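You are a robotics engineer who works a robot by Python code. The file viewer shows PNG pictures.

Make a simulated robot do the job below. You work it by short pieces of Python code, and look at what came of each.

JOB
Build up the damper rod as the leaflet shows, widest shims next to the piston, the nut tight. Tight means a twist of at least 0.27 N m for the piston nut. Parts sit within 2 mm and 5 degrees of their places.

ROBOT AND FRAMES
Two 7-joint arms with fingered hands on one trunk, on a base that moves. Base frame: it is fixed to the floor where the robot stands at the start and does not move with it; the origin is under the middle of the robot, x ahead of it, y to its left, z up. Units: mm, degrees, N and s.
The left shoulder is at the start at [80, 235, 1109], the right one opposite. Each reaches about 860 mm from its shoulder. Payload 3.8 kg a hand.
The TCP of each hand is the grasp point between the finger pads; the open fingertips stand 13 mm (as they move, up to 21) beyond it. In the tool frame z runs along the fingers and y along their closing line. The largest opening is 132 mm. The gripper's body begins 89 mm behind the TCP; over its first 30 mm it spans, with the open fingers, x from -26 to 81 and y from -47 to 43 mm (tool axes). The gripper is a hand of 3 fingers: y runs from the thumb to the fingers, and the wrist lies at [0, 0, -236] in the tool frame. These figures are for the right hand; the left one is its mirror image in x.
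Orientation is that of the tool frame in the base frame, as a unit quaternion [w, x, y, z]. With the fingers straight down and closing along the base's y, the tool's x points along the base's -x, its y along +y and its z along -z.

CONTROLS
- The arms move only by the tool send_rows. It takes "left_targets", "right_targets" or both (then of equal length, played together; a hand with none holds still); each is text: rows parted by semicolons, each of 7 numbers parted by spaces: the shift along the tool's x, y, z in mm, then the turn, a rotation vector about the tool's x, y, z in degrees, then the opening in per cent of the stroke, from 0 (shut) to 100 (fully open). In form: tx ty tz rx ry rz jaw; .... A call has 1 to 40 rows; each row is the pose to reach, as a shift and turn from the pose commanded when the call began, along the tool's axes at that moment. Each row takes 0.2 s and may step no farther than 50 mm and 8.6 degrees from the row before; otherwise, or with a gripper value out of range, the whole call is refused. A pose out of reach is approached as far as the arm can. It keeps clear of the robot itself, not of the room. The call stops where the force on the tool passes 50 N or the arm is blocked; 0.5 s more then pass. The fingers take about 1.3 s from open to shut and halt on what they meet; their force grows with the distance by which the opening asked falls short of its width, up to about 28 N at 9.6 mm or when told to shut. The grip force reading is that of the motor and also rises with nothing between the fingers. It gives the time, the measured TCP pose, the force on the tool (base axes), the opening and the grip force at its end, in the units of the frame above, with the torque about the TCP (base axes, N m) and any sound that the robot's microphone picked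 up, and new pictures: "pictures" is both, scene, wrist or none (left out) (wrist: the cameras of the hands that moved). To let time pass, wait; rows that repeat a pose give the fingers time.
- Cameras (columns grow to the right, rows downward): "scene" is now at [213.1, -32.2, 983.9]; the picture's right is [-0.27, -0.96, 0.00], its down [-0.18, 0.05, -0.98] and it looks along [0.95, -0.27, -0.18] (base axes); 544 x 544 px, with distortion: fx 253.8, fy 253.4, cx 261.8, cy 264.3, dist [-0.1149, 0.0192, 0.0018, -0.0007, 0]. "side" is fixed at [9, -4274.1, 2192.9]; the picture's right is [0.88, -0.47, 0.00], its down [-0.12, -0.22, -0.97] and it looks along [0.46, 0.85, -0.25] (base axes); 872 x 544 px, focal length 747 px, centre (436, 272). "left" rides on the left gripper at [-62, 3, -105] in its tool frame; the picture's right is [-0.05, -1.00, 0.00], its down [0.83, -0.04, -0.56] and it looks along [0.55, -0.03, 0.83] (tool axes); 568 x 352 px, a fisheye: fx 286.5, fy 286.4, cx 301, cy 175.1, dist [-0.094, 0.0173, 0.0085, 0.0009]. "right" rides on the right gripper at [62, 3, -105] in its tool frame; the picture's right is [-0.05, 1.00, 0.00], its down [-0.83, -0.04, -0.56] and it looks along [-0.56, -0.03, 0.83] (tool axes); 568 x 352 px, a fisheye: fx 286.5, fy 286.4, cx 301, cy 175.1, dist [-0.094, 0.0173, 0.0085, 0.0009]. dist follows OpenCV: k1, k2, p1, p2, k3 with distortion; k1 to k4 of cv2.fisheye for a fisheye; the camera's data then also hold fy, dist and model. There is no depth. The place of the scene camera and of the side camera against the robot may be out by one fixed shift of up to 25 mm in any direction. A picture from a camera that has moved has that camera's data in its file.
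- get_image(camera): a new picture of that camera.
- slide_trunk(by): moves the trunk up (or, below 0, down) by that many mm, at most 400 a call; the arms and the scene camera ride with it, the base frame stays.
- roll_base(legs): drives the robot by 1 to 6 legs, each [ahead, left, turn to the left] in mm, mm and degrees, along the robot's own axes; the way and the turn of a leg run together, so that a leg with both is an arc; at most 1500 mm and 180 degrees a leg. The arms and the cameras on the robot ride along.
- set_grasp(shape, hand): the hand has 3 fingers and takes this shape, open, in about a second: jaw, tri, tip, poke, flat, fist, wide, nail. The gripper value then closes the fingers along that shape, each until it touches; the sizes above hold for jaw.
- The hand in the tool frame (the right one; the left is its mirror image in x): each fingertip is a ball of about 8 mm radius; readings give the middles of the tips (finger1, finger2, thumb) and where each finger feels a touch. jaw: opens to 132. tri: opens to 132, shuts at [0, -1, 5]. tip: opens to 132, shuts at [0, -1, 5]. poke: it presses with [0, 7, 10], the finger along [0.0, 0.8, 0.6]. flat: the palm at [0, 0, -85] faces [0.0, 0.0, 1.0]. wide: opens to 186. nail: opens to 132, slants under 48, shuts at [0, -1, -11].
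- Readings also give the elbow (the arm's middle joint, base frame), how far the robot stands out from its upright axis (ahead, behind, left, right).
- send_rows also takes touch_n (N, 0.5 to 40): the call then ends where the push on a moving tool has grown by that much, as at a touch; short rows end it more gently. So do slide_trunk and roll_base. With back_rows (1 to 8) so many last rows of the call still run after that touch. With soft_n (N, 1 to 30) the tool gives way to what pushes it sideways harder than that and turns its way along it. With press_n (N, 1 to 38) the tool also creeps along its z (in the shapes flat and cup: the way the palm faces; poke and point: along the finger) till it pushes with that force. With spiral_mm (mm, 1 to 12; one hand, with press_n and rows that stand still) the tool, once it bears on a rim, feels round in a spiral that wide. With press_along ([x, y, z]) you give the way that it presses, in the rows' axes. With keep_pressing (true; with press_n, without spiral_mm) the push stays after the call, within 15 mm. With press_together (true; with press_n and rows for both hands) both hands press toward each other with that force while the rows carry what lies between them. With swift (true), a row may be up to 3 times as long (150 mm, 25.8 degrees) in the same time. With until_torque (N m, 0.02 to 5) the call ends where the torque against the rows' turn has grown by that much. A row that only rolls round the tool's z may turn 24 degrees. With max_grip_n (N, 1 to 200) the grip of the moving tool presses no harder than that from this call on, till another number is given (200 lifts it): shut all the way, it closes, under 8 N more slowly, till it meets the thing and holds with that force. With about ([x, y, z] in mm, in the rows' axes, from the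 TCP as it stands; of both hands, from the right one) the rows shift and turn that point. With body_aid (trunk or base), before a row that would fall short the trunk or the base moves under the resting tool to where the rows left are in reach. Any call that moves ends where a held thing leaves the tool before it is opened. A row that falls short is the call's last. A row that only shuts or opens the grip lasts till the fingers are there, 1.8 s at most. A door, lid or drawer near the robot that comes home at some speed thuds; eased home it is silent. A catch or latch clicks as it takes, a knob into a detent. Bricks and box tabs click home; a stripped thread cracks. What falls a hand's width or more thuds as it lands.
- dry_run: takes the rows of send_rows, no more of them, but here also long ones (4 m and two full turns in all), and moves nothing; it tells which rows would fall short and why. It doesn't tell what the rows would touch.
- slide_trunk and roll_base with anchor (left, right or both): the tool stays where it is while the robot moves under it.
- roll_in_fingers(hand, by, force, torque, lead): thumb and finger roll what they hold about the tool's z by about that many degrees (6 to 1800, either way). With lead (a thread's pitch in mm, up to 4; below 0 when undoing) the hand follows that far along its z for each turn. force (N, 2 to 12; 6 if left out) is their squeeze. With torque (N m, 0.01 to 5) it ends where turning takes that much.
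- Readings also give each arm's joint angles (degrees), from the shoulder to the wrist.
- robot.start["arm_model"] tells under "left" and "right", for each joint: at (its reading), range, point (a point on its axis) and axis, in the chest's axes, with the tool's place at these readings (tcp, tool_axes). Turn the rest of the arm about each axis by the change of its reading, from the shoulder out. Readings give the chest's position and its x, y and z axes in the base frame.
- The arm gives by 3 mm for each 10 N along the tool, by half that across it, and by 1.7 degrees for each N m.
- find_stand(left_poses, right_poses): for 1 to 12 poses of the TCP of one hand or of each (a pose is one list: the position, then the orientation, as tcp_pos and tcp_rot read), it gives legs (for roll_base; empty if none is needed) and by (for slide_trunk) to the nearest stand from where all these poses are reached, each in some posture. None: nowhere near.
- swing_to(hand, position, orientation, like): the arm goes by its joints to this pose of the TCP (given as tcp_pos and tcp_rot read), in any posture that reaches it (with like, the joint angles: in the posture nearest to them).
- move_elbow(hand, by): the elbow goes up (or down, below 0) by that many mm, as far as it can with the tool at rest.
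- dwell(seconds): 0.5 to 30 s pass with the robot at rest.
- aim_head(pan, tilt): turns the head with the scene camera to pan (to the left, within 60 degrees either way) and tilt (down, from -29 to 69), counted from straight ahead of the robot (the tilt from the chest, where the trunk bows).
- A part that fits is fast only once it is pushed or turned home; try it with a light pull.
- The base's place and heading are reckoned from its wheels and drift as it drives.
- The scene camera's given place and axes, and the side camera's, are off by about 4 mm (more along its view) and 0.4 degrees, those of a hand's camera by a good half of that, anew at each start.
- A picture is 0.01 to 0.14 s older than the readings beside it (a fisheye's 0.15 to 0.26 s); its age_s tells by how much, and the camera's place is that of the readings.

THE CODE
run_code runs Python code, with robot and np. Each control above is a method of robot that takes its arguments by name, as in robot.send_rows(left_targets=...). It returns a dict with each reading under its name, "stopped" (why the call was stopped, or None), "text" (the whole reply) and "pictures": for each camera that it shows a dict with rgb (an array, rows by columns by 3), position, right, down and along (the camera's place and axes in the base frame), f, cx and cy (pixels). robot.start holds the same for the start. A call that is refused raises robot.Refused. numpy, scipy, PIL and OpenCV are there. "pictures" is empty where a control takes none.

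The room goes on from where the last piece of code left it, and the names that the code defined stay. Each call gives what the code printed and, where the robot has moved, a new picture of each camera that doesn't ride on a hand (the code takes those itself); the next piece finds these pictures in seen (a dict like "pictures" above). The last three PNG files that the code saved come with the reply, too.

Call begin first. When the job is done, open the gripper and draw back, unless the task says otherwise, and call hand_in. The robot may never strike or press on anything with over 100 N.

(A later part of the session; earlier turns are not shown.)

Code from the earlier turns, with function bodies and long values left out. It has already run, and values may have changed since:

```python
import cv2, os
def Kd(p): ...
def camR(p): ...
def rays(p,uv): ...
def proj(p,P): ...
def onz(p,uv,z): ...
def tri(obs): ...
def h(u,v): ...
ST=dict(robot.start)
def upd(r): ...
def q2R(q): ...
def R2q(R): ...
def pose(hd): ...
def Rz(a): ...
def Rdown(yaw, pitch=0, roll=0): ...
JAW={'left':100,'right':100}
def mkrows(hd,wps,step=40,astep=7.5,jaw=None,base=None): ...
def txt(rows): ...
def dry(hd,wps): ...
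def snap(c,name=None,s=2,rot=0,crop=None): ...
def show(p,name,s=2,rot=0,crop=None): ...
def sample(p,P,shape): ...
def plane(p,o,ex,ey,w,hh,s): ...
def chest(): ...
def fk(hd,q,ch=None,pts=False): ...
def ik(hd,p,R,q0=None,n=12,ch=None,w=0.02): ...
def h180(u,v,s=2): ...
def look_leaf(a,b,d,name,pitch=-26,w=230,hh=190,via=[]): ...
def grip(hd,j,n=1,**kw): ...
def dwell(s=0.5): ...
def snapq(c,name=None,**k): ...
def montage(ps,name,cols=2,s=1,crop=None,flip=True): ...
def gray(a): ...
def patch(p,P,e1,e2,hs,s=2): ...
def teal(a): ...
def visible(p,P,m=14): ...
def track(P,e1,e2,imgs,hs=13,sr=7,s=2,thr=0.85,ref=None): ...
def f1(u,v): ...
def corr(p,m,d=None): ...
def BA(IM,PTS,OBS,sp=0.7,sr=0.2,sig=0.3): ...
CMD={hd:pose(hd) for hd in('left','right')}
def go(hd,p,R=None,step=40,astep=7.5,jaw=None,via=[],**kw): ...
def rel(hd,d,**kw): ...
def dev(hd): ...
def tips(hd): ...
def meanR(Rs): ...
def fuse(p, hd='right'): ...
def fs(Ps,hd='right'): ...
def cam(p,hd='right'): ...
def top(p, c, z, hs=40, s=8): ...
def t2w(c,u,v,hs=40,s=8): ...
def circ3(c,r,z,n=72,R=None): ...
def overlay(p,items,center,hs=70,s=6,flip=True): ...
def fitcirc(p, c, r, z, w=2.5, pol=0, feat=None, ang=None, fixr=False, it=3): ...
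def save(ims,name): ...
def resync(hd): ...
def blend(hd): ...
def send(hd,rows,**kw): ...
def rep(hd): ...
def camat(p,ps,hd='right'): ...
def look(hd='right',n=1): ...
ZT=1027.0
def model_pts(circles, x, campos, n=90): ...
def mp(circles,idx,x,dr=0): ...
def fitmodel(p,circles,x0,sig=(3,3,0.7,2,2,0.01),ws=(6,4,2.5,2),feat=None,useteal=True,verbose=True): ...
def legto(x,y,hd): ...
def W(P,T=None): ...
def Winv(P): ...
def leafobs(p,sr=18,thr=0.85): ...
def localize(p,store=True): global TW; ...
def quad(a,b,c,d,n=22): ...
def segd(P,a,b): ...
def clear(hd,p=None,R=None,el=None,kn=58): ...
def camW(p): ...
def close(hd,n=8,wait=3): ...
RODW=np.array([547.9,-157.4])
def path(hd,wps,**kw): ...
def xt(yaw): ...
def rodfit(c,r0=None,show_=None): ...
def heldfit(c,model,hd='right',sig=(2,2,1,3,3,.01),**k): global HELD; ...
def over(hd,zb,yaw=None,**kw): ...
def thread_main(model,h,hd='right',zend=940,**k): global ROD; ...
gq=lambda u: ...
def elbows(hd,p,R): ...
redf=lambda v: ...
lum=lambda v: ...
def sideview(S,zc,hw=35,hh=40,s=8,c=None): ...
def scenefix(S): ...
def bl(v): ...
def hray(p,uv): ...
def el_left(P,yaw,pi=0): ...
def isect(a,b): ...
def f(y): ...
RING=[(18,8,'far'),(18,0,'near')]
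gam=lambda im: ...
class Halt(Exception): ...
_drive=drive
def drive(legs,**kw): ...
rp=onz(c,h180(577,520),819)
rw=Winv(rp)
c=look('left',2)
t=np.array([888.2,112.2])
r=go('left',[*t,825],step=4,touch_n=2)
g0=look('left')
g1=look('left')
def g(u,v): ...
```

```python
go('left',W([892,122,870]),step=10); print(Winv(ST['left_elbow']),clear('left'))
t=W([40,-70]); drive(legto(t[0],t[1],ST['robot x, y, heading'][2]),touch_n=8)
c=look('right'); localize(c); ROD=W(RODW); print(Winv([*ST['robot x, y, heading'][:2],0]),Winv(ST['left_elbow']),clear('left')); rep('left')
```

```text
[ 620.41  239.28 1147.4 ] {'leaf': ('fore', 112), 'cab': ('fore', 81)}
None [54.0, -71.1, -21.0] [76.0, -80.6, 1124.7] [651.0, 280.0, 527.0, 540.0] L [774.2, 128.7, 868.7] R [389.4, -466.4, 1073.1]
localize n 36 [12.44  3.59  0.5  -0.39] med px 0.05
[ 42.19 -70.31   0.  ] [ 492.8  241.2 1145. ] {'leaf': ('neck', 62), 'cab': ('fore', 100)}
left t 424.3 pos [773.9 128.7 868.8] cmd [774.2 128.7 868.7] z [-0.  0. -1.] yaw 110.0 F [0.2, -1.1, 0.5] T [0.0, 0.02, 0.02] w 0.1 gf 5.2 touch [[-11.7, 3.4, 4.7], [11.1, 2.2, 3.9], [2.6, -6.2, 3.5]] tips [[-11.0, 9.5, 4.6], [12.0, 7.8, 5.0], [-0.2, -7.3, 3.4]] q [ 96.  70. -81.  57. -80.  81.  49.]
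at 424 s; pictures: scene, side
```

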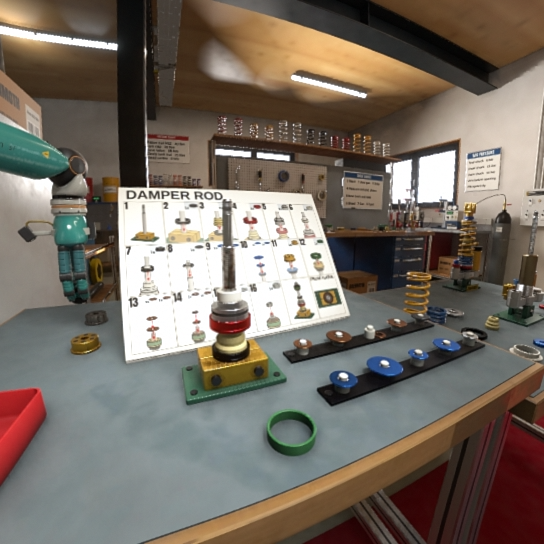

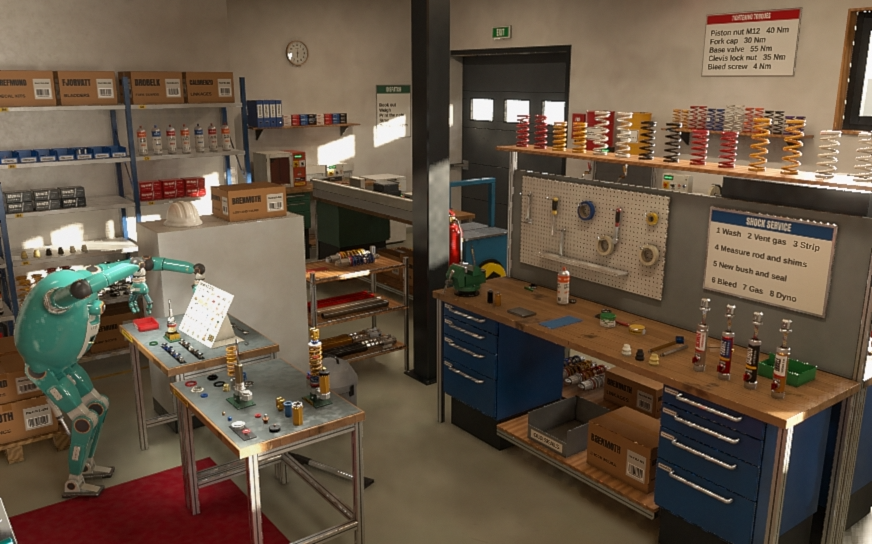

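```python
def path(hd,wps,**kw):
    for p,R in wps:
        r=go(hd,p,R,**kw); cl=clear(hd)
        if r['stopped'] or any(v[1]<15 for v in cl.values()): print('check',cl)
        if r['stopped']: raise Halt('stopped')
t=W([505,-25])
path('left',[(W([640,125,880]),Rdown(105)),(W([520,20,880]),Rdown(100)),([*t,840],Rdown(100))],step=20)
r=rel('left',[0,0,-18],step=1.5,touch_n=1.5); rep('left'); print(clear('left'))
grip('left',55,n=3); rep('left')
c=look('left'); i1=gam(overlay(c,[],[*t,815],hs=100,s=3))
save([i1],'a')
```

```text
STOPPED: stopped in row 12 (left hand): the force on the tool changed by as much as was asked; the commanded pose now lies on the row's line, as far along as t
left t 432.9 pos [516.3 -21.5 825.3] cmd [516.3 -21.5 825.3] z [-0.  0. -1.] yaw 100.1 F [0.4, 0.5, 0.5] T [0.02, 0.01, 0.01] w 0.3 gf 5.2 touch [[-12.1, 3.7, 3.8], [10.9, 1.6, 4.7], [3.5, -5.9, 6.2]] tips [[-12.0, 11.0, 5.6], [12.0, 7.8, 5.0], [-0.2, -7.3, 3.4]] q [ 94.  74. -83. 122. -95.  74. 101.]
{'leaf': ('t2', 53), 'rod': ('box', 90), 'cab': ('fore', 95)}
left t 434.9 pos [516.2 -21.7 825.2] cmd [516.3 -21.5 825.3] z [-0.  0. -1.] yaw 100.1 F [0.4, 0.0, 0.5] T [-0.02, 0.03, -0.01] w 72.4 gf 0.1 touch None tips [[-12.0, 44.2, 6.0], [11.7, 44.2, 6.3], [0.2, -44.8, 3.9]] q [ 94.  74. -83. 122. -95.  74. 101.]
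at 435 s; pictures: scene, side, a.png
```

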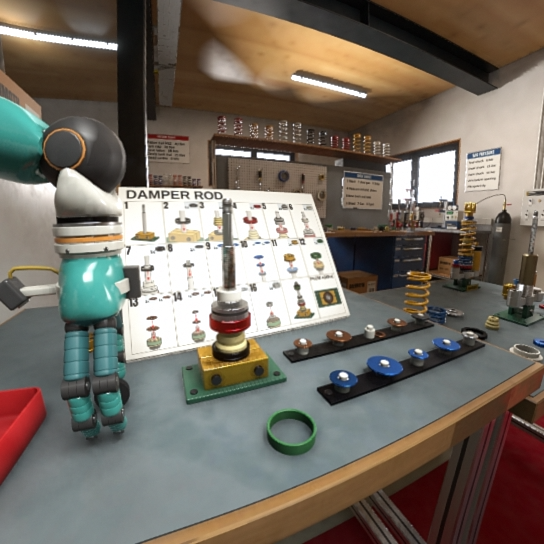

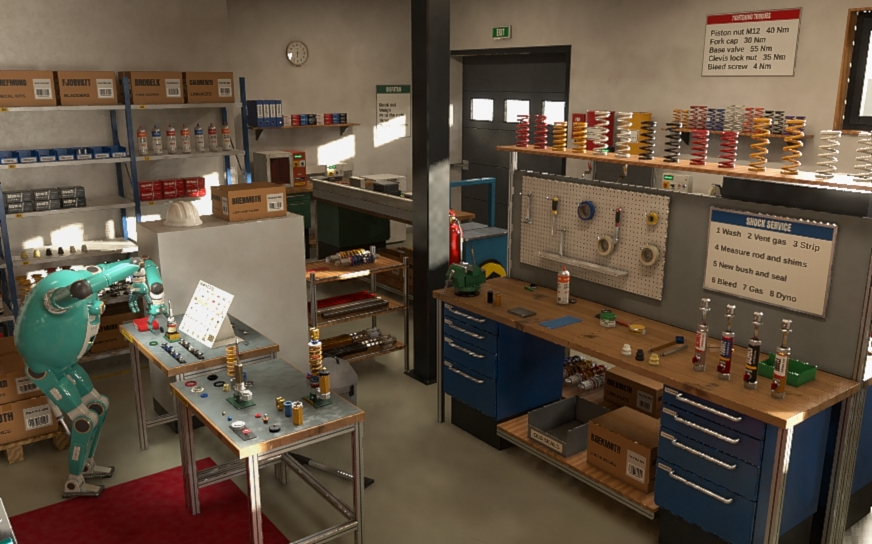

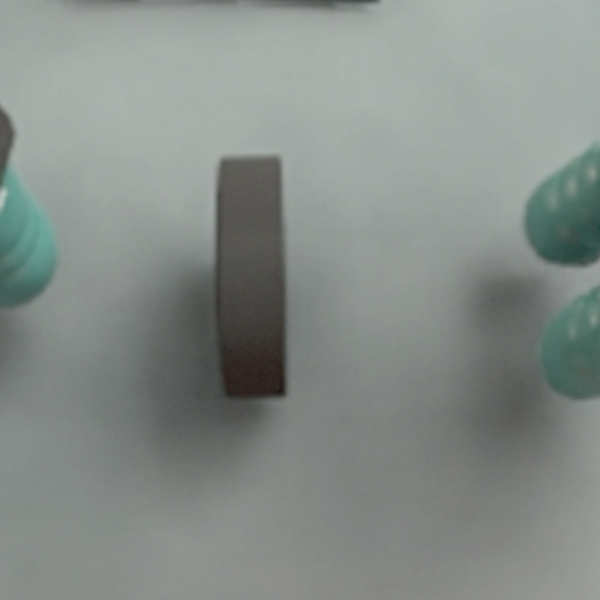

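```python
rel('left',[0,0,12],step=6)
yv=CMD['left'][1][:,1]
r=rel('left',yv*42,step=2.5,touch_n=3); rep('left')
rel('left',np.r_[(-yv*25)[:2],18],step=8)
c=look('left'); save([gam(overlay(c,[],c['tcp'][0]-[0,0,45],hs=100,s=3))],'a')
```

```text
left t 439.9 pos [474.9 -30.  835.1] cmd [475.13 -29.56 835.85] z [-0.  0. -1.] yaw 100.1 F [-1.0, -0.7, 0.0] T [-0.01, -0.04, -0.04] w 72.5 gf 0.0 touch None tips [[-12.0, 44.2, 6.0], [11.7, 44.2, 6.3], [0.2, -44.8, 3.9]] q [ 95.  73. -82. 130. -96.  76. 110.]
at 442 s; pictures: scene, side, a.png
```

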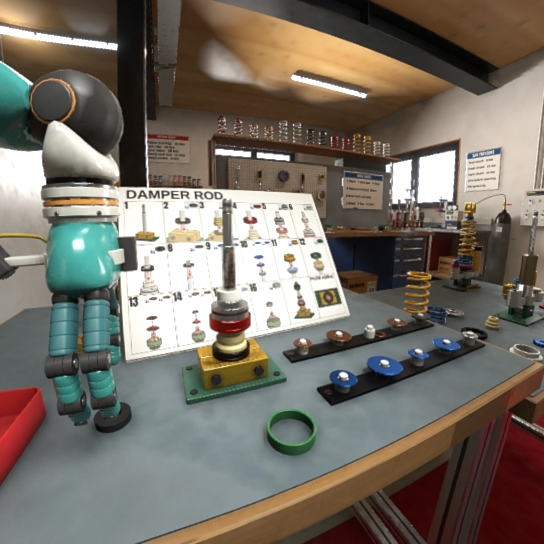

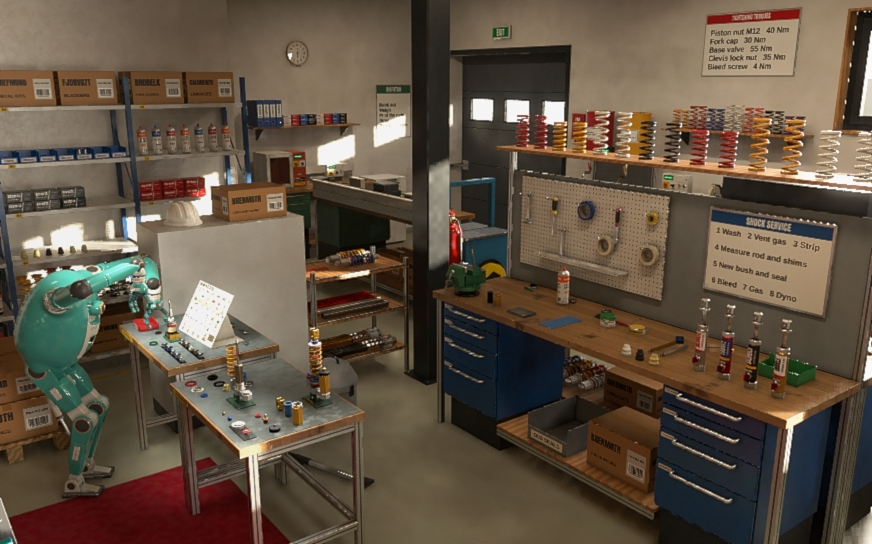

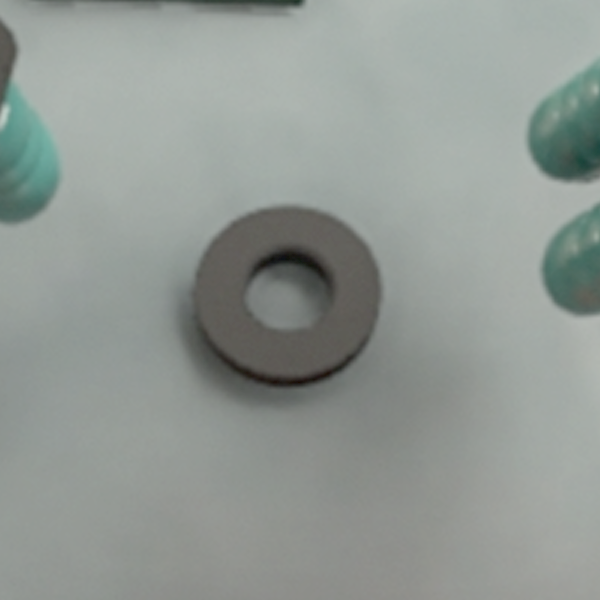

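```python
t=onz(c,proj(c,c['tcp'][0]-[0,0,45])[0]+[4,1],809)[:2]
x,P=fitmodel(c,RING,[*t,801],sig=(4,4,.3,.3,.3,.2),ws=(8,5,3,2)); t=x[:2]
go('left',[*t,875],Rdown(29),step=15)
upd(robot.set_grasp(shape='nail',hand='left')); JAW['left']=100
grip('left',35,n=3); rep('left')
go('left',[*t,822],step=10,touch_n=3)
c=look('left'); x,P=fitmodel(c,RING,[*t,801],sig=(4,4,.3,.3,.3,.2)); t=x[:2]
go('left',[*t,812],step=5,touch_n=3)
r=rel('left',[0,0,-18],step=1,touch_n=2); rep('left')
upd(robot.aim_head(pan=48,tilt=30))
c=look('left'); S1=snap('scene')
save([overlay(c,[],[*t,805],hs=110,s=3),overlay(S1,[],[*t,815],hs=55,s=6,flip=False)],'a')
```

```text
fit [501.87 -26.63 800.95   0.03   0.02  -0.17] n 87 / 87 med 0.11 inl 0.95
left t 447.5 pos [501.1 -26.3 873.9] cmd [501.39 -26.37 874.55] z [ 0.  0. -1.] yaw 29.0 F [0.2, -0.1, 0.5] T [-0.01, 0.04, -0.01] w 47.5 gf 0.1 touch None tips [[-12.8, 30.9, -10.9], [12.1, 30.1, -11.2], [-0.4, -33.3, -11.3]] q [ 98.  75. -79. 126. -89.  79.  32.]
fit [500.03 -26.16 801.03   0.02   0.     0.08] n 87 / 87 med 0.11 inl 1.00
STOPPED: stopped in row 16 (left hand): the force on the tool changed by as much as was asked; the commanded pose now lies on the row's line, as far along as t
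left t 455.7 pos [499.7 -26.8 798.1] cmd [499.7 -26.8 798.1] z [ 0.  0. -1.] yaw 29.0 F [0.2, -0.1, -0.3] T [0.0, -0.01, 0.03] w 48.0 gf 0.1 touch None tips [[-12.8, 30.9, -10.9], [11.6, 31.2, -11.0], [0.2, -31.9, -11.8]] q [  92.   71.  -84.  124. -100.   73.   34.]
at 458 s; pictures: scene, side, a.png
```

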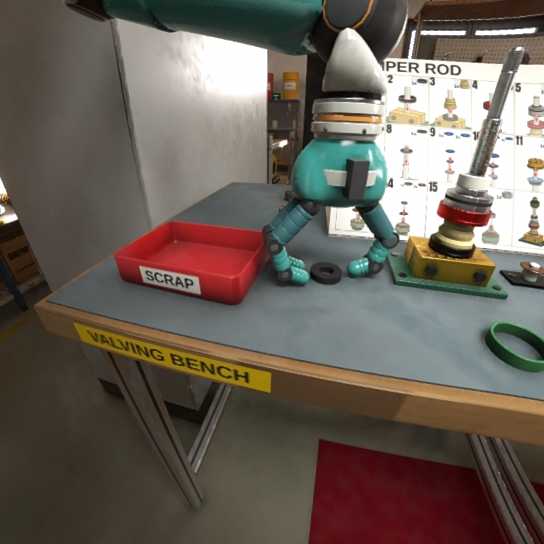

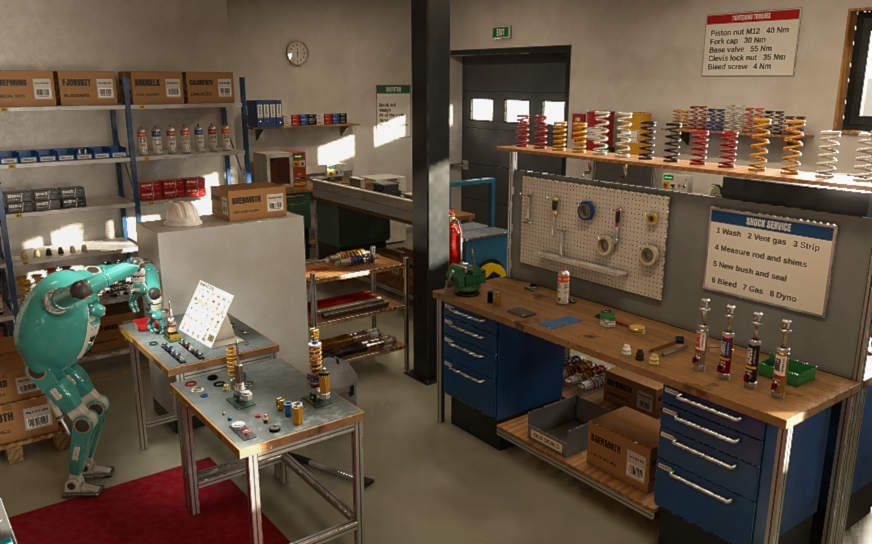

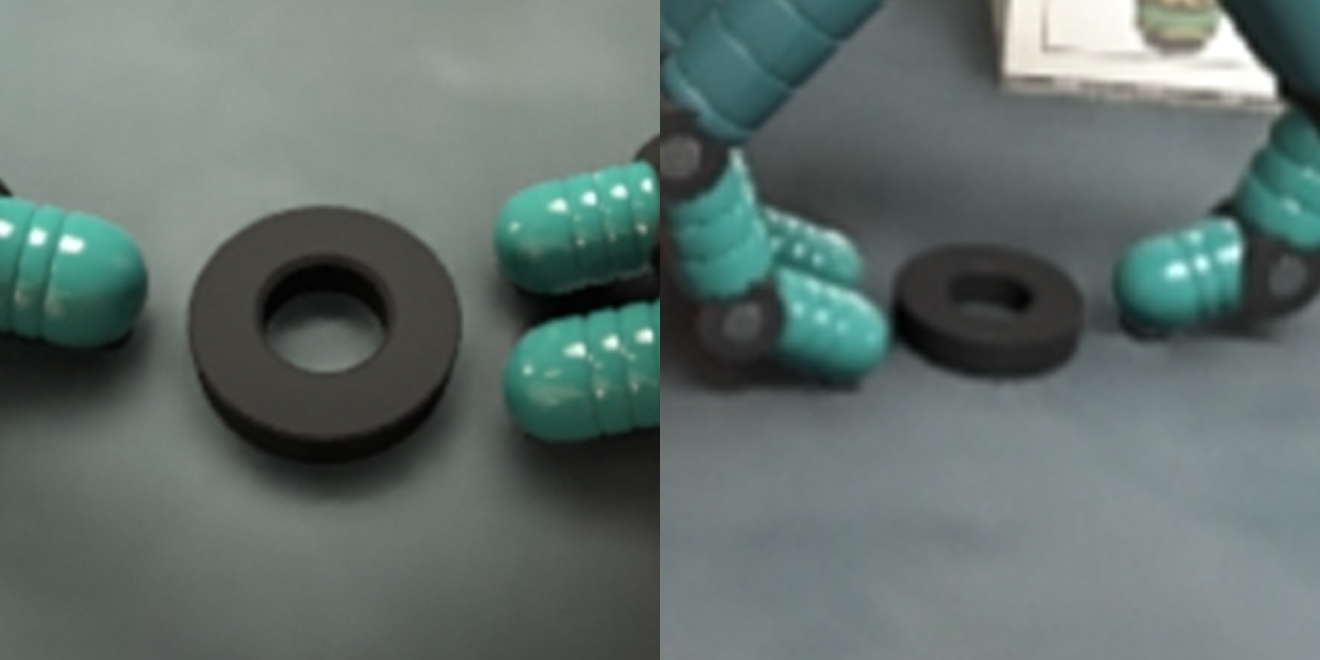

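```python
r=send('left',[[0,0,0,0,0,0,35]]*3,press_n=3); rep('left')
r=send('left',[[0,0,0,0,0,0,0]]*8,press_n=3,max_grip_n=5); rep('left')
g0=look('left'); S1=snap('scene')
rel('left',[0,0,16],step=4); rep('left')
g1=look('left'); S2=snap('scene')
x1,P=fitmodel(g1,RING,[*t,817],sig=(3,3,1.5,3,3,.05)); HELD=CMD['left'][1].T@(x1[:3]-CMD['left'][0]); print(HELD)
save([overlay(g0,[],[*t,805],hs=70,s=3),overlay(g1,[(P,(0,255,0))],[*t,821],hs=70,s=3),overlay(S1,[],[*t,815],hs=35,s=7,flip=False),overlay(S2,[],[*t,825],hs=35,s=7,flip=False)],'a')
```

```text
left t 458.6 pos [500.4 -26.3 796.7] cmd [500.4 -26.3 796.7] z [ 0.  0. -1.] yaw 29.0 F [-0.4, 0.7, 4.6] T [-0.02, 0.04, -0.05] w 48.0 gf 0.1 touch [[-10.8, 27.1, -3.1], [11.7, 26.2, -3.2], [0.4, -28.6, -3.8]] tips [[-12.8, 30.9, -10.9], [11.6, 31.2, -11.0], [0.2, -31.9, -11.8]] q [  91.   71.  -84.  123. -100.   73.   34.]
left t 460.4 pos [501.6 -26.1 795.5] cmd [501.6 -26.1 795.5] z [ 0.  0. -1.] yaw 29.1 F [-0.3, 1.4, 3.9] T [0.02, 0.05, 0.01] w 29.0 gf 5.5 touch [[-10.8, 17.9, -8.2], [8.9, 16.2, -6.7], [-0.6, -18.7, -11.3]] tips [[-12.1, 21.7, -10.9], [11.9, 19.8, -10.9], [0.2, -24.5, -12.0]] q [  91.   71.  -84.  123. -100.   73.   34.]
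left t 461.9 pos [500.5 -26.5 811.2] cmd [501.05 -26.3  811.35] z [ 0. -0. -1.] yaw 29.0 F [0.7, 0.6, -0.8] T [0.01, 0.0, -0.04] w 27.9 gf 4.8 touch [[-7.6, 16.1, -10.6], [8.2, 14.9, -9.7], [0.7, -17.7, -11.9]] tips [[-12.1, 21.7, -10.9], [11.9, 19.8, -10.9], [0.2, -24.5, -12.0]] q [ 93.  72. -83. 124. -98.  74.  34.]
fit [501.5  -26.83 815.54  -0.19  -1.55  -0.01] n 63 / 87 med 0.10 inl 0.98
[-0.14 -0.68 -4.19]
at 462 s; pictures: scene, side, a.png
```

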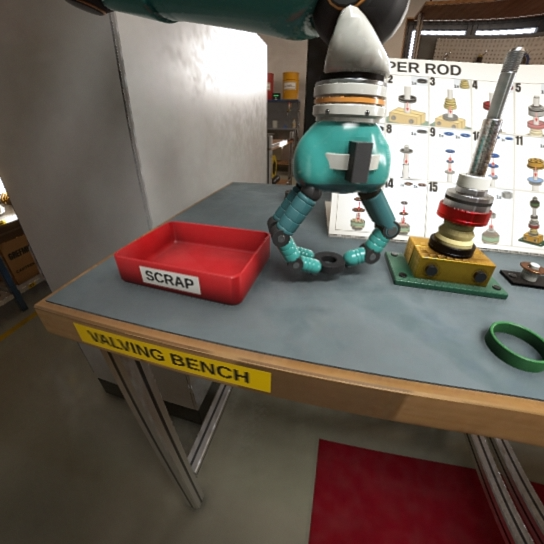

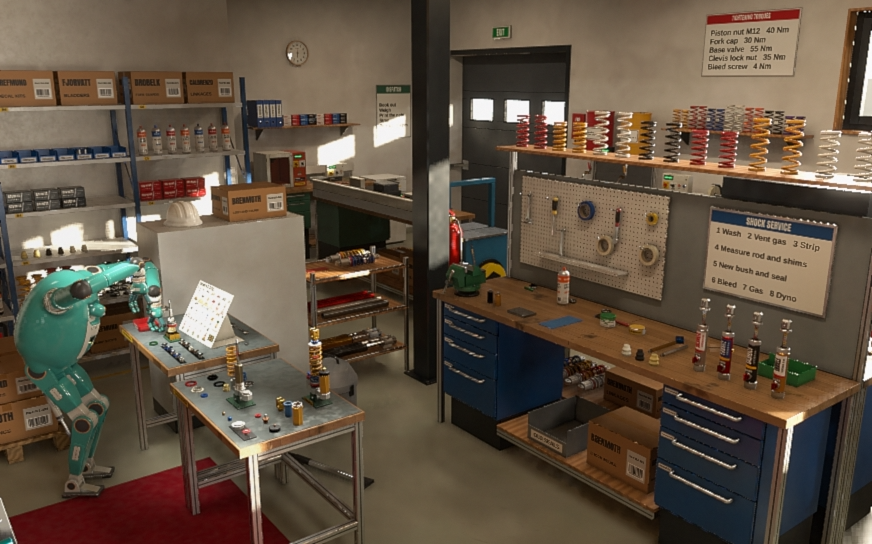

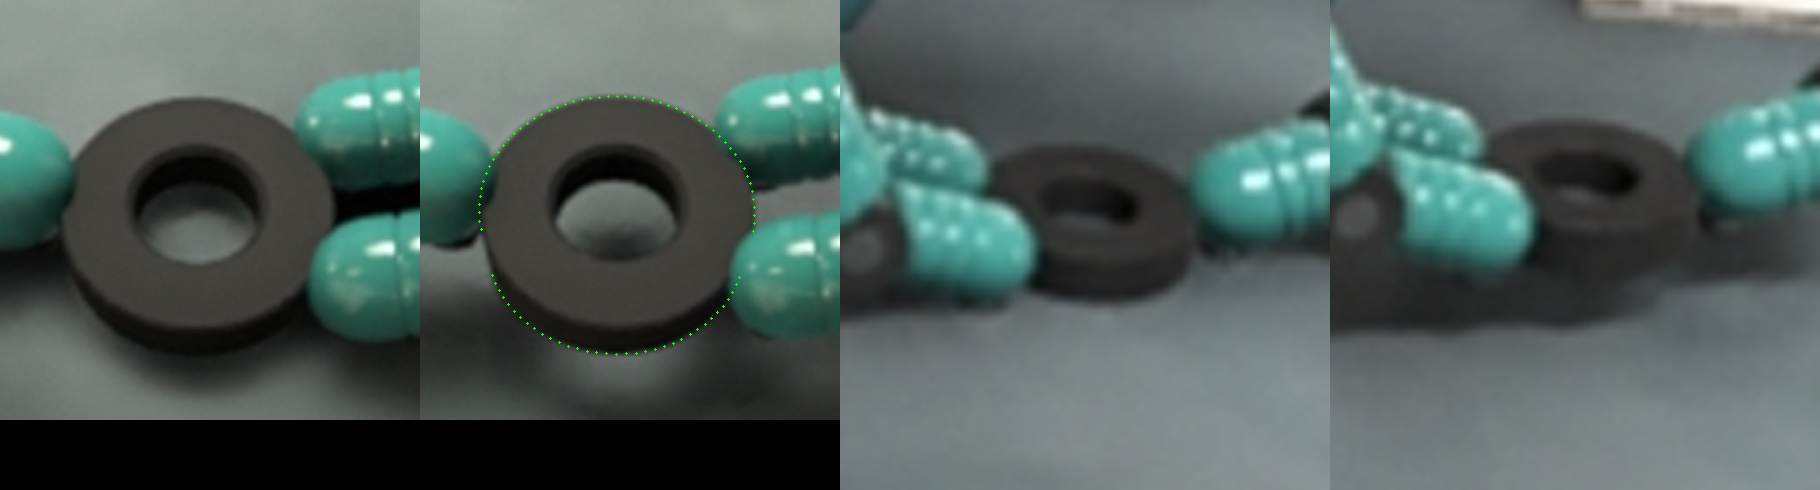

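```python
for d in ([0,0,12],[15,0,-12],[-15,0,0]):
    r=rel('left',d,step=12)
    if r['stopped']: raise Halt()
dwell(4)
RING=[(17.9,8,'far'),(17.9,0,'near'),(8.3,0,'far'),(8.6,8,'near')]
c=look('left'); x,P=heldfit(c,RING,'left',sig=(2,2,1,2,2,.05)); print(HELD); rep('left')
if abs(HELD[2]+4.2)>0.8: raise Halt('crept')
path('left',[(W([495,-30,1045]),Rdown(10))],step=12)
r=over('left',ZT+20,-15,step=10); rep('left')
if r['stopped']: raise Halt()
upd(robot.aim_head(pan=22,tilt=8))
print(thread_main(RING,8,'left',sig=(2,2,.7,1,1,.05),zend=940))
```

```text
fit [500.37 -27.61 814.54  -1.38   1.68   0.04] n 149 / 173 med 0.24 inl 0.85
[ 0.5  -0.64 -3.32]
left t 469.1 pos [500.  -27.1 811.5] cmd [500.5  -26.8  811.22] z [-0.  0. -1.] yaw 28.8 F [0.0, -0.9, 0.6] T [0.0, 0.02, 0.01] w 28.1 gf 4.9 touch [[-8.8, 15.9, -10.6], [7.4, 14.2, -6.5], [0.4, -18.1, -11.3]] tips [[-12.1, 21.7, -11.4], [11.9, 19.8, -10.9], [0.0, -25.3, -11.0]] q [ 92.  72. -82. 124. -98.  74.  34.]
Traceback (most recent call last):
  File "code75", line 8, in <module>
    if abs(HELD[2]+4.2)>0.8: raise Halt('crept')
                             ^^^^^^^^^^^^^^^^^^^
Halt: crept
at 469 s; pictures: scene, side
```

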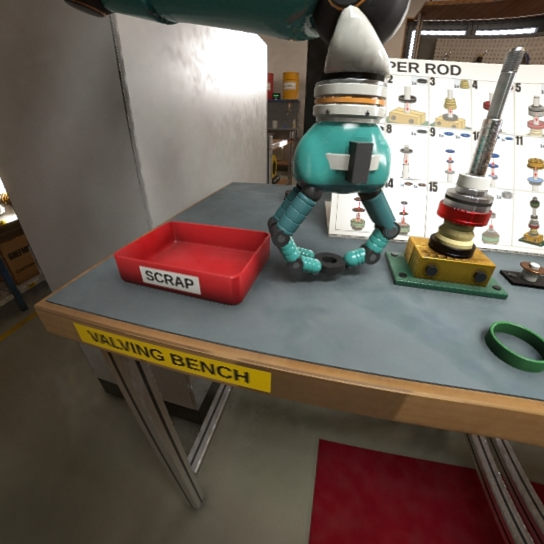

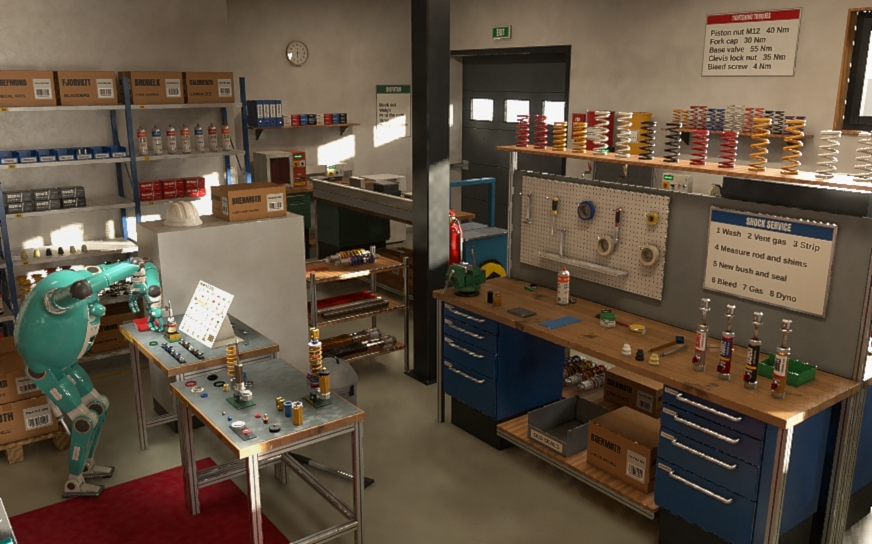

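```python
for p_ in (g1,c):
    x,P=fitmodel(p_,RING,p_['tcp'][0]+p_['tcp'][1]@HELD,sig=(2,2,1,2,2,.05)); print(p_['tcp'][1].T@(x[:3]-p_['tcp'][0]))
montage([g1,c,cv2.absdiff(g1['rgb'],c['rgb'])*3],'a',3,4,crop=(230,115,370,245))
```

```text
fit [500.99 -27.13 814.93  -2.56  -0.02   0.05] n 150 / 173 med 0.22 inl 0.86
[ 0.45 -0.69 -3.58]
fit [500.29 -27.65 814.39  -1.48   1.78   0.05] n 149 / 173 med 0.25 inl 0.87
[ 0.59 -0.64 -3.17]
at 469 s; pictures: a.png
```

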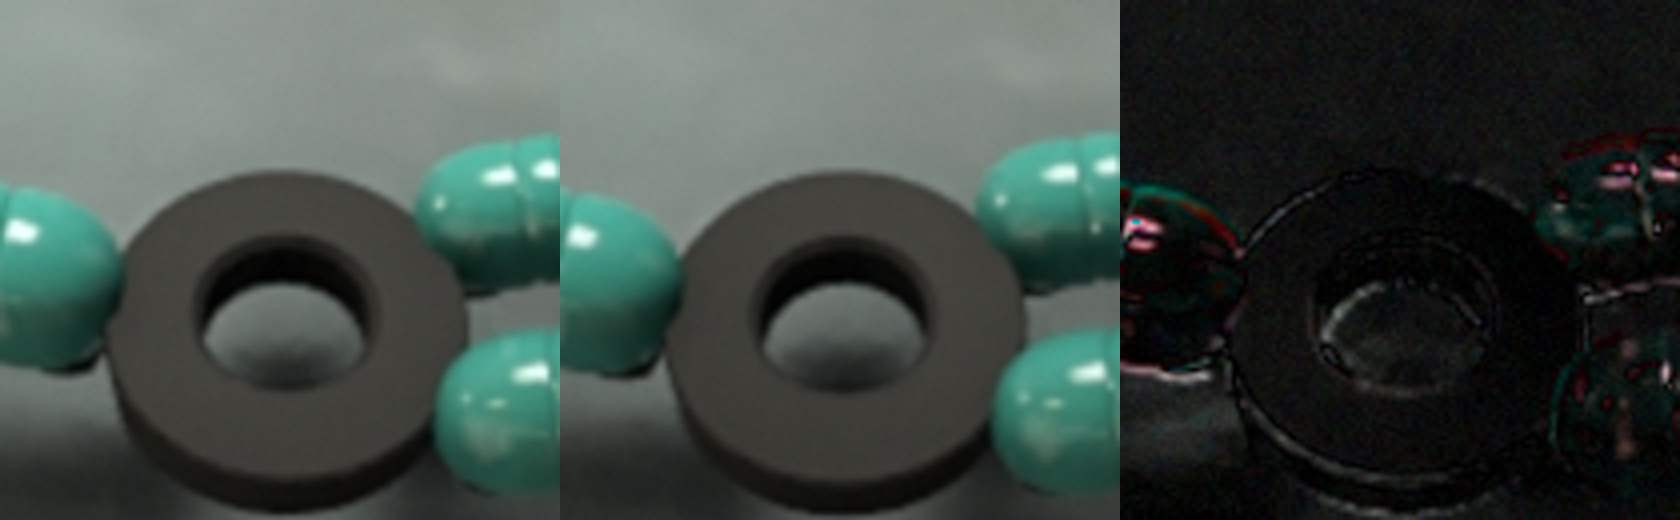

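```python
upd(robot.aim_head(pan=22,tilt=8))
path('left',[(W([495,-30,1045]),Rdown(10))],step=14)
r=over('left',ZT+20,-15,step=12); rep('left')
if r['stopped']: raise Halt()
print(thread_main(RING,8,'left',sig=(2,2,.7,1,1,.05),zend=940))
```

```text
left t 477.0 pos [ 560.4 -153.5 1043.3] cmd [ 560.7  -153.41 1043.49] z [ 0.  0. -1.] yaw -14.9 F [1.0, -0.7, 0.0] T [0.01, 0.01, 0.01] w 28.3 gf 4.8 touch [[-8.8, 16.2, -11.5], [7.5, 15.4, -7.6], [0.4, -18.5, -11.8]] tips [[-12.1, 21.7, -11.4], [11.9, 19.8, -10.9], [0.7, -25.4, -12.2]] q [119.  55. -70.  92. -75. 100. -18.]
fit [ 560.48 -154.11 1048.01    0.03    0.72    0.03] n 146 / 173 med 0.16 inl 0.93
left t 480.7 pos [ 560.3 -152.4 1001.5] cmd [ 560.5  -152.93 1002.24] z [ 0. -0. -1.] yaw -14.8 F [-0.3, 0.4, 0.2] T [0.0, -0.02, 0.02] w 28.3 gf 4.9 touch [[-9.3, 16.8, -11.6], [7.5, 15.5, -7.6], [-0.5, -18.3, -11.6]] tips [[-12.1, 21.7, -11.4], [11.9, 19.8, -10.9], [0.7, -25.4, -12.2]] q [115.  55. -72.  95. -78.  96. -17.]
fit [ 560.55 -153.75 1006.82   -0.32   -0.62   -0.01] n 150 / 174 med 0.22 inl 0.69
fit [ 558.94 -154.2  1027.      0.      0.      0.05] n 90 / 90 med 0.12 inl 1.00
offset [-1.61 -0.45]
left t 488.2 pos [ 558.2 -153.7  956.6] cmd [ 558.79 -153.59  956.17] z [ 0.  0. -1.] yaw -14.9 F [-0.7, -0.1, 0.7] T [0.03, 0.0, 0.0] w 28.2 gf 5.1 touch [[-8.8, 15.6, -10.8], [8.0, 14.6, -8.3], [-0.1, -18.4, -12.4]] tips [[-12.1, 21.7, -11.4], [11.9, 19.8, -10.9], [0.7, -25.4, -12.2]] q [110.  54. -74.  98. -82.  91. -16.]
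left t 489.9 pos [ 559.4 -153.1  939.9] cmd [ 558.89 -153.5   939.98] z [ 0.  0. -1.] yaw -14.9 F [-0.1, -0.4, 0.1] T [0.03, 0.01, -0.01] w 28.2 gf 5.0 touch [[-9.0, 15.7, -11.2], [7.1, 15.2, -6.8], [0.2, -18.1, -10.8]] tips [[-12.1, 21.7, -11.4], [11.9, 19.8, -10.9], [-0.7, -26.2, -11.0]] q [108.  54. -74.  98. -83.  90. -16.]
True
at 490 s; pictures: scene, side, a.png
```

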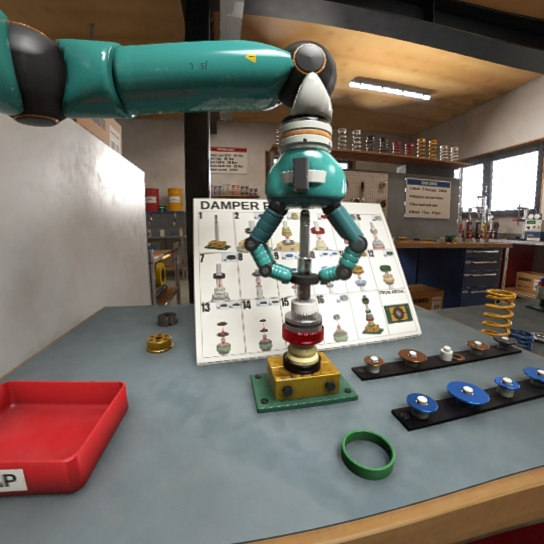

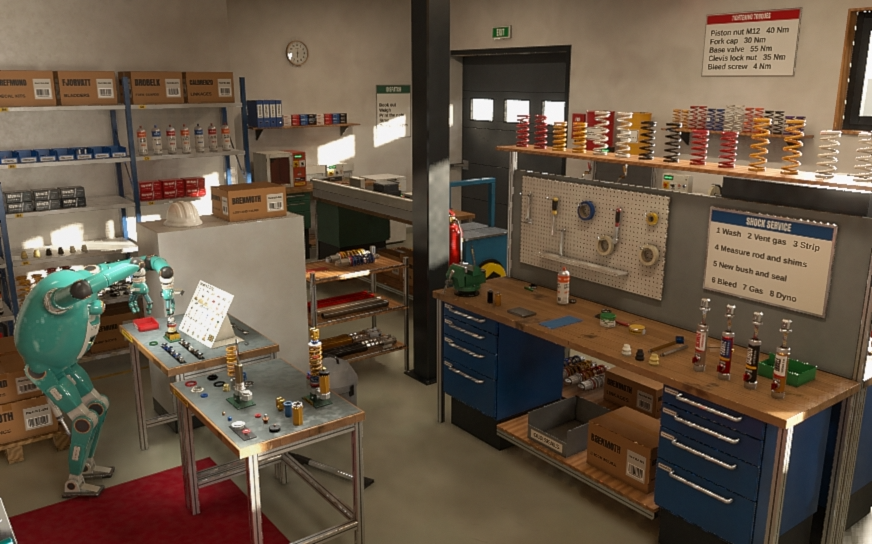

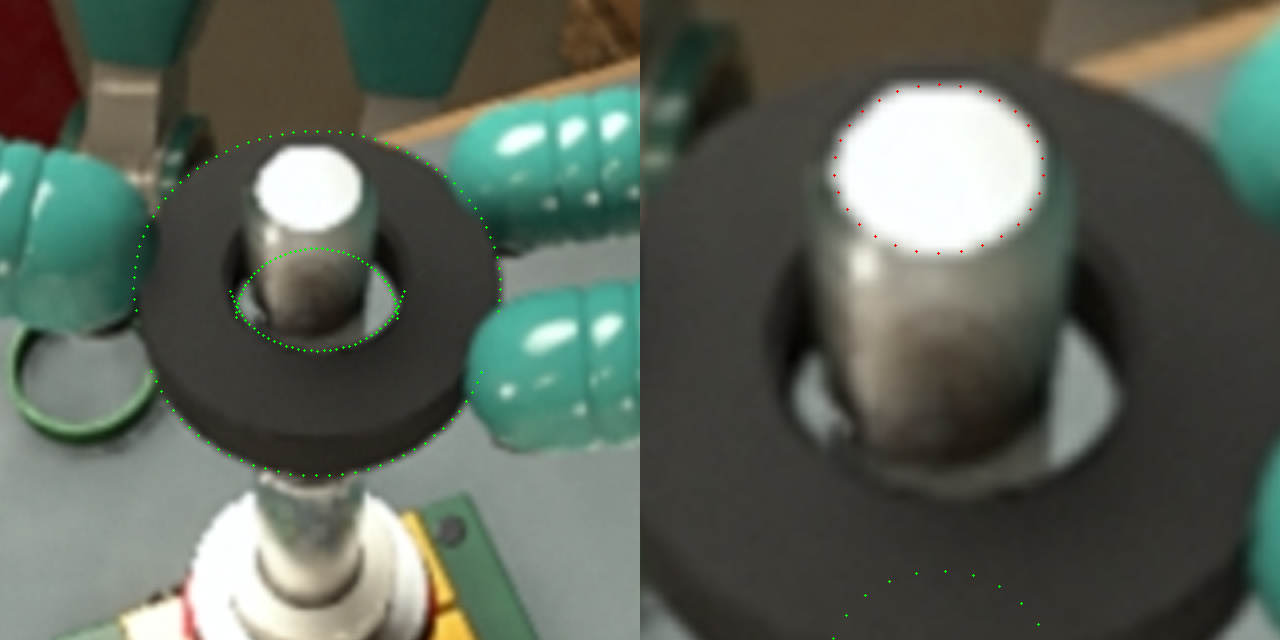

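```python
r=grip('left',36,n=4); rep('left')
rel('left',[0,0,125],step=20)
S1=snap('scene'); save([sideview(S1,915,45,65,6)[0]],'a')
path('left',[(W([450,80,1075]),Rdown(60))],step=30)
upd(robot.set_grasp(shape='jaw',hand='left')); JAW['left']=100
go('right',bl([330,-330,1085]),Rdown(20))
t=W([115,-200]); drive(legto(t[0],t[1],0.5))
upd(robot.aim_head(pan=0,tilt=15))
go('right',W([500,-380,1050]),Rdown(20,-10)); c=look(); localize(c); ROD=W(RODW); print(Winv([*ST['robot x, y, heading'][:2],0]),ROD); rep('left')
```

```text
left t 491.5 pos [ 559.5 -153.1  940.2] cmd [ 558.89 -153.5   939.98] z [ 0.  0. -1.] yaw -14.9 F [-0.3, 0.2, -0.5] T [0.02, -0.01, 0.0] w 48.7 gf 0.0 touch None tips [[-11.8, 32.4, -10.5], [12.7, 31.4, -10.9], [-0.4, -32.9, -12.1]] q [108.  54. -74.  98. -83.  90. -16.]
None [126.7, -203.1, -0.5] [151.6, -203.2, 1122.4] [411.0, 280.0, 598.0, 609.0] L [453.9, 82.6, 1075.2] R [453.2, -536.2, 1085.8]
localize n 29 [14.61 -4.55 -0.33  0.95] med px 0.06
[ 112.33 -200.94    0.  ] [ 562.51 -161.95]
left t 504.7 pos [ 453.8   82.9 1075.2] cmd [ 453.9   82.6 1075.2] z [-0.01 -0.   -1.  ] yaw 80.0 F [0.0, -0.1, -0.2] T [-0.02, -0.01, 0.02] w 131.2 gf 0.0 touch None tips [[-12.8, 73.7, 4.4], [11.9, 74.2, 6.1], [-0.2, -75.2, 4.3]] q [120. 102. -68. 130. -57. 100.  50.]
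at 505 s; pictures: scene, side, a.png
```

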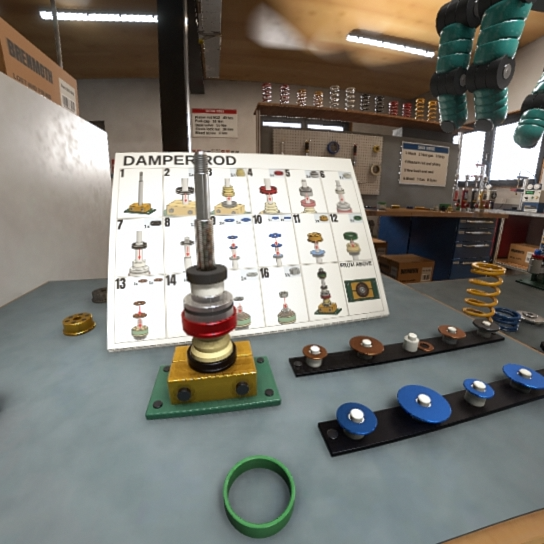

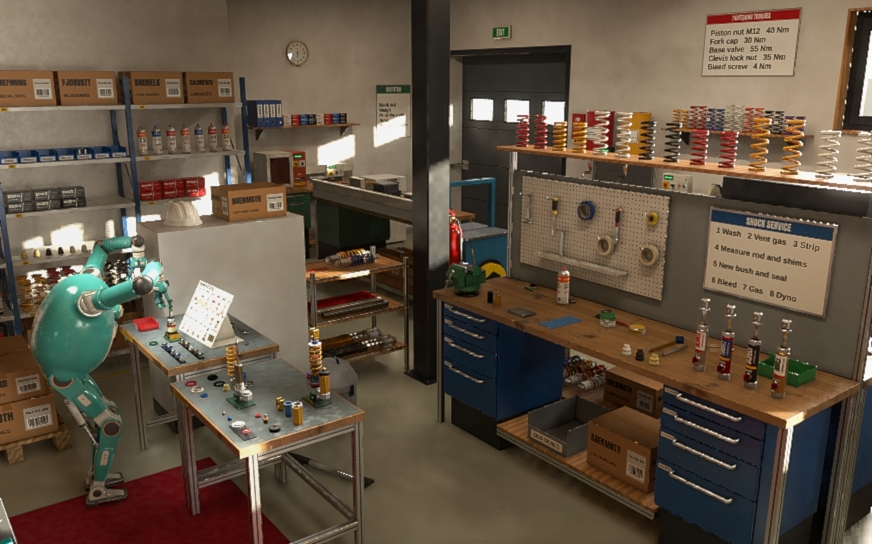

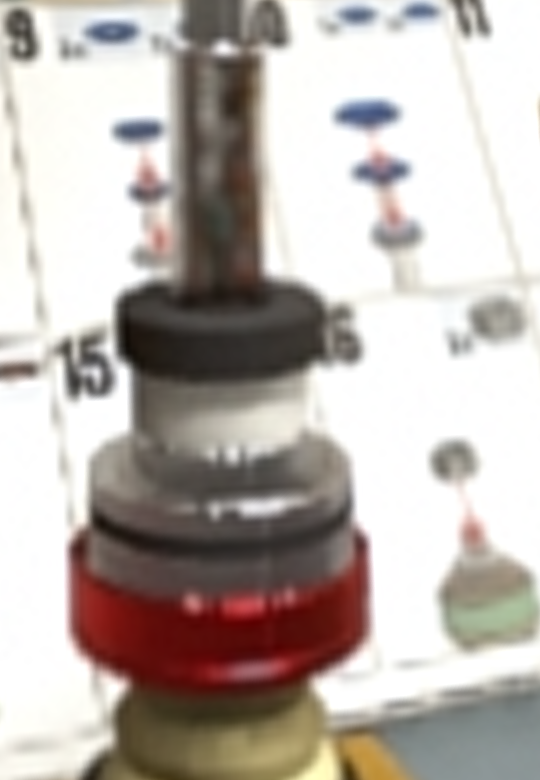

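```python
V=[]
for P,yaw,pi in [([500,-470,880],9,0),([490,-340,880],9,0),([590,-340,885],9,0),([610,-470,885],9,0),([585,-490,865],9,-30),([470,-490,865],9,-30)]:
    r=go('right',W(P),Rdown(yaw,pi),jaw=100,step=30); print(clear('right')); V.append(look('right',2))
    if r['stopped']: raise Halt()
montage(V[:4],'a',2,1.4); montage(V[4:],'b',1,3,crop=(60,90,510,260))
```

```text
{}
{}
{'leaf': ('f2', 94), 'rod': ('f1', 109)}
{'leaf': ('f2', 103)}
{'leaf': ('f2', 117)}
OFF [55.09 -1.   -0.8 ]
>> right hand out of reach, approached as far as the arm can: row 3 (row 3: joint 4 at its end (1 is at the shoulder); short by 27.0 mm and 0.0 degrees)
{}
at 517 s; pictures: scene, side, a.png, b.png
```

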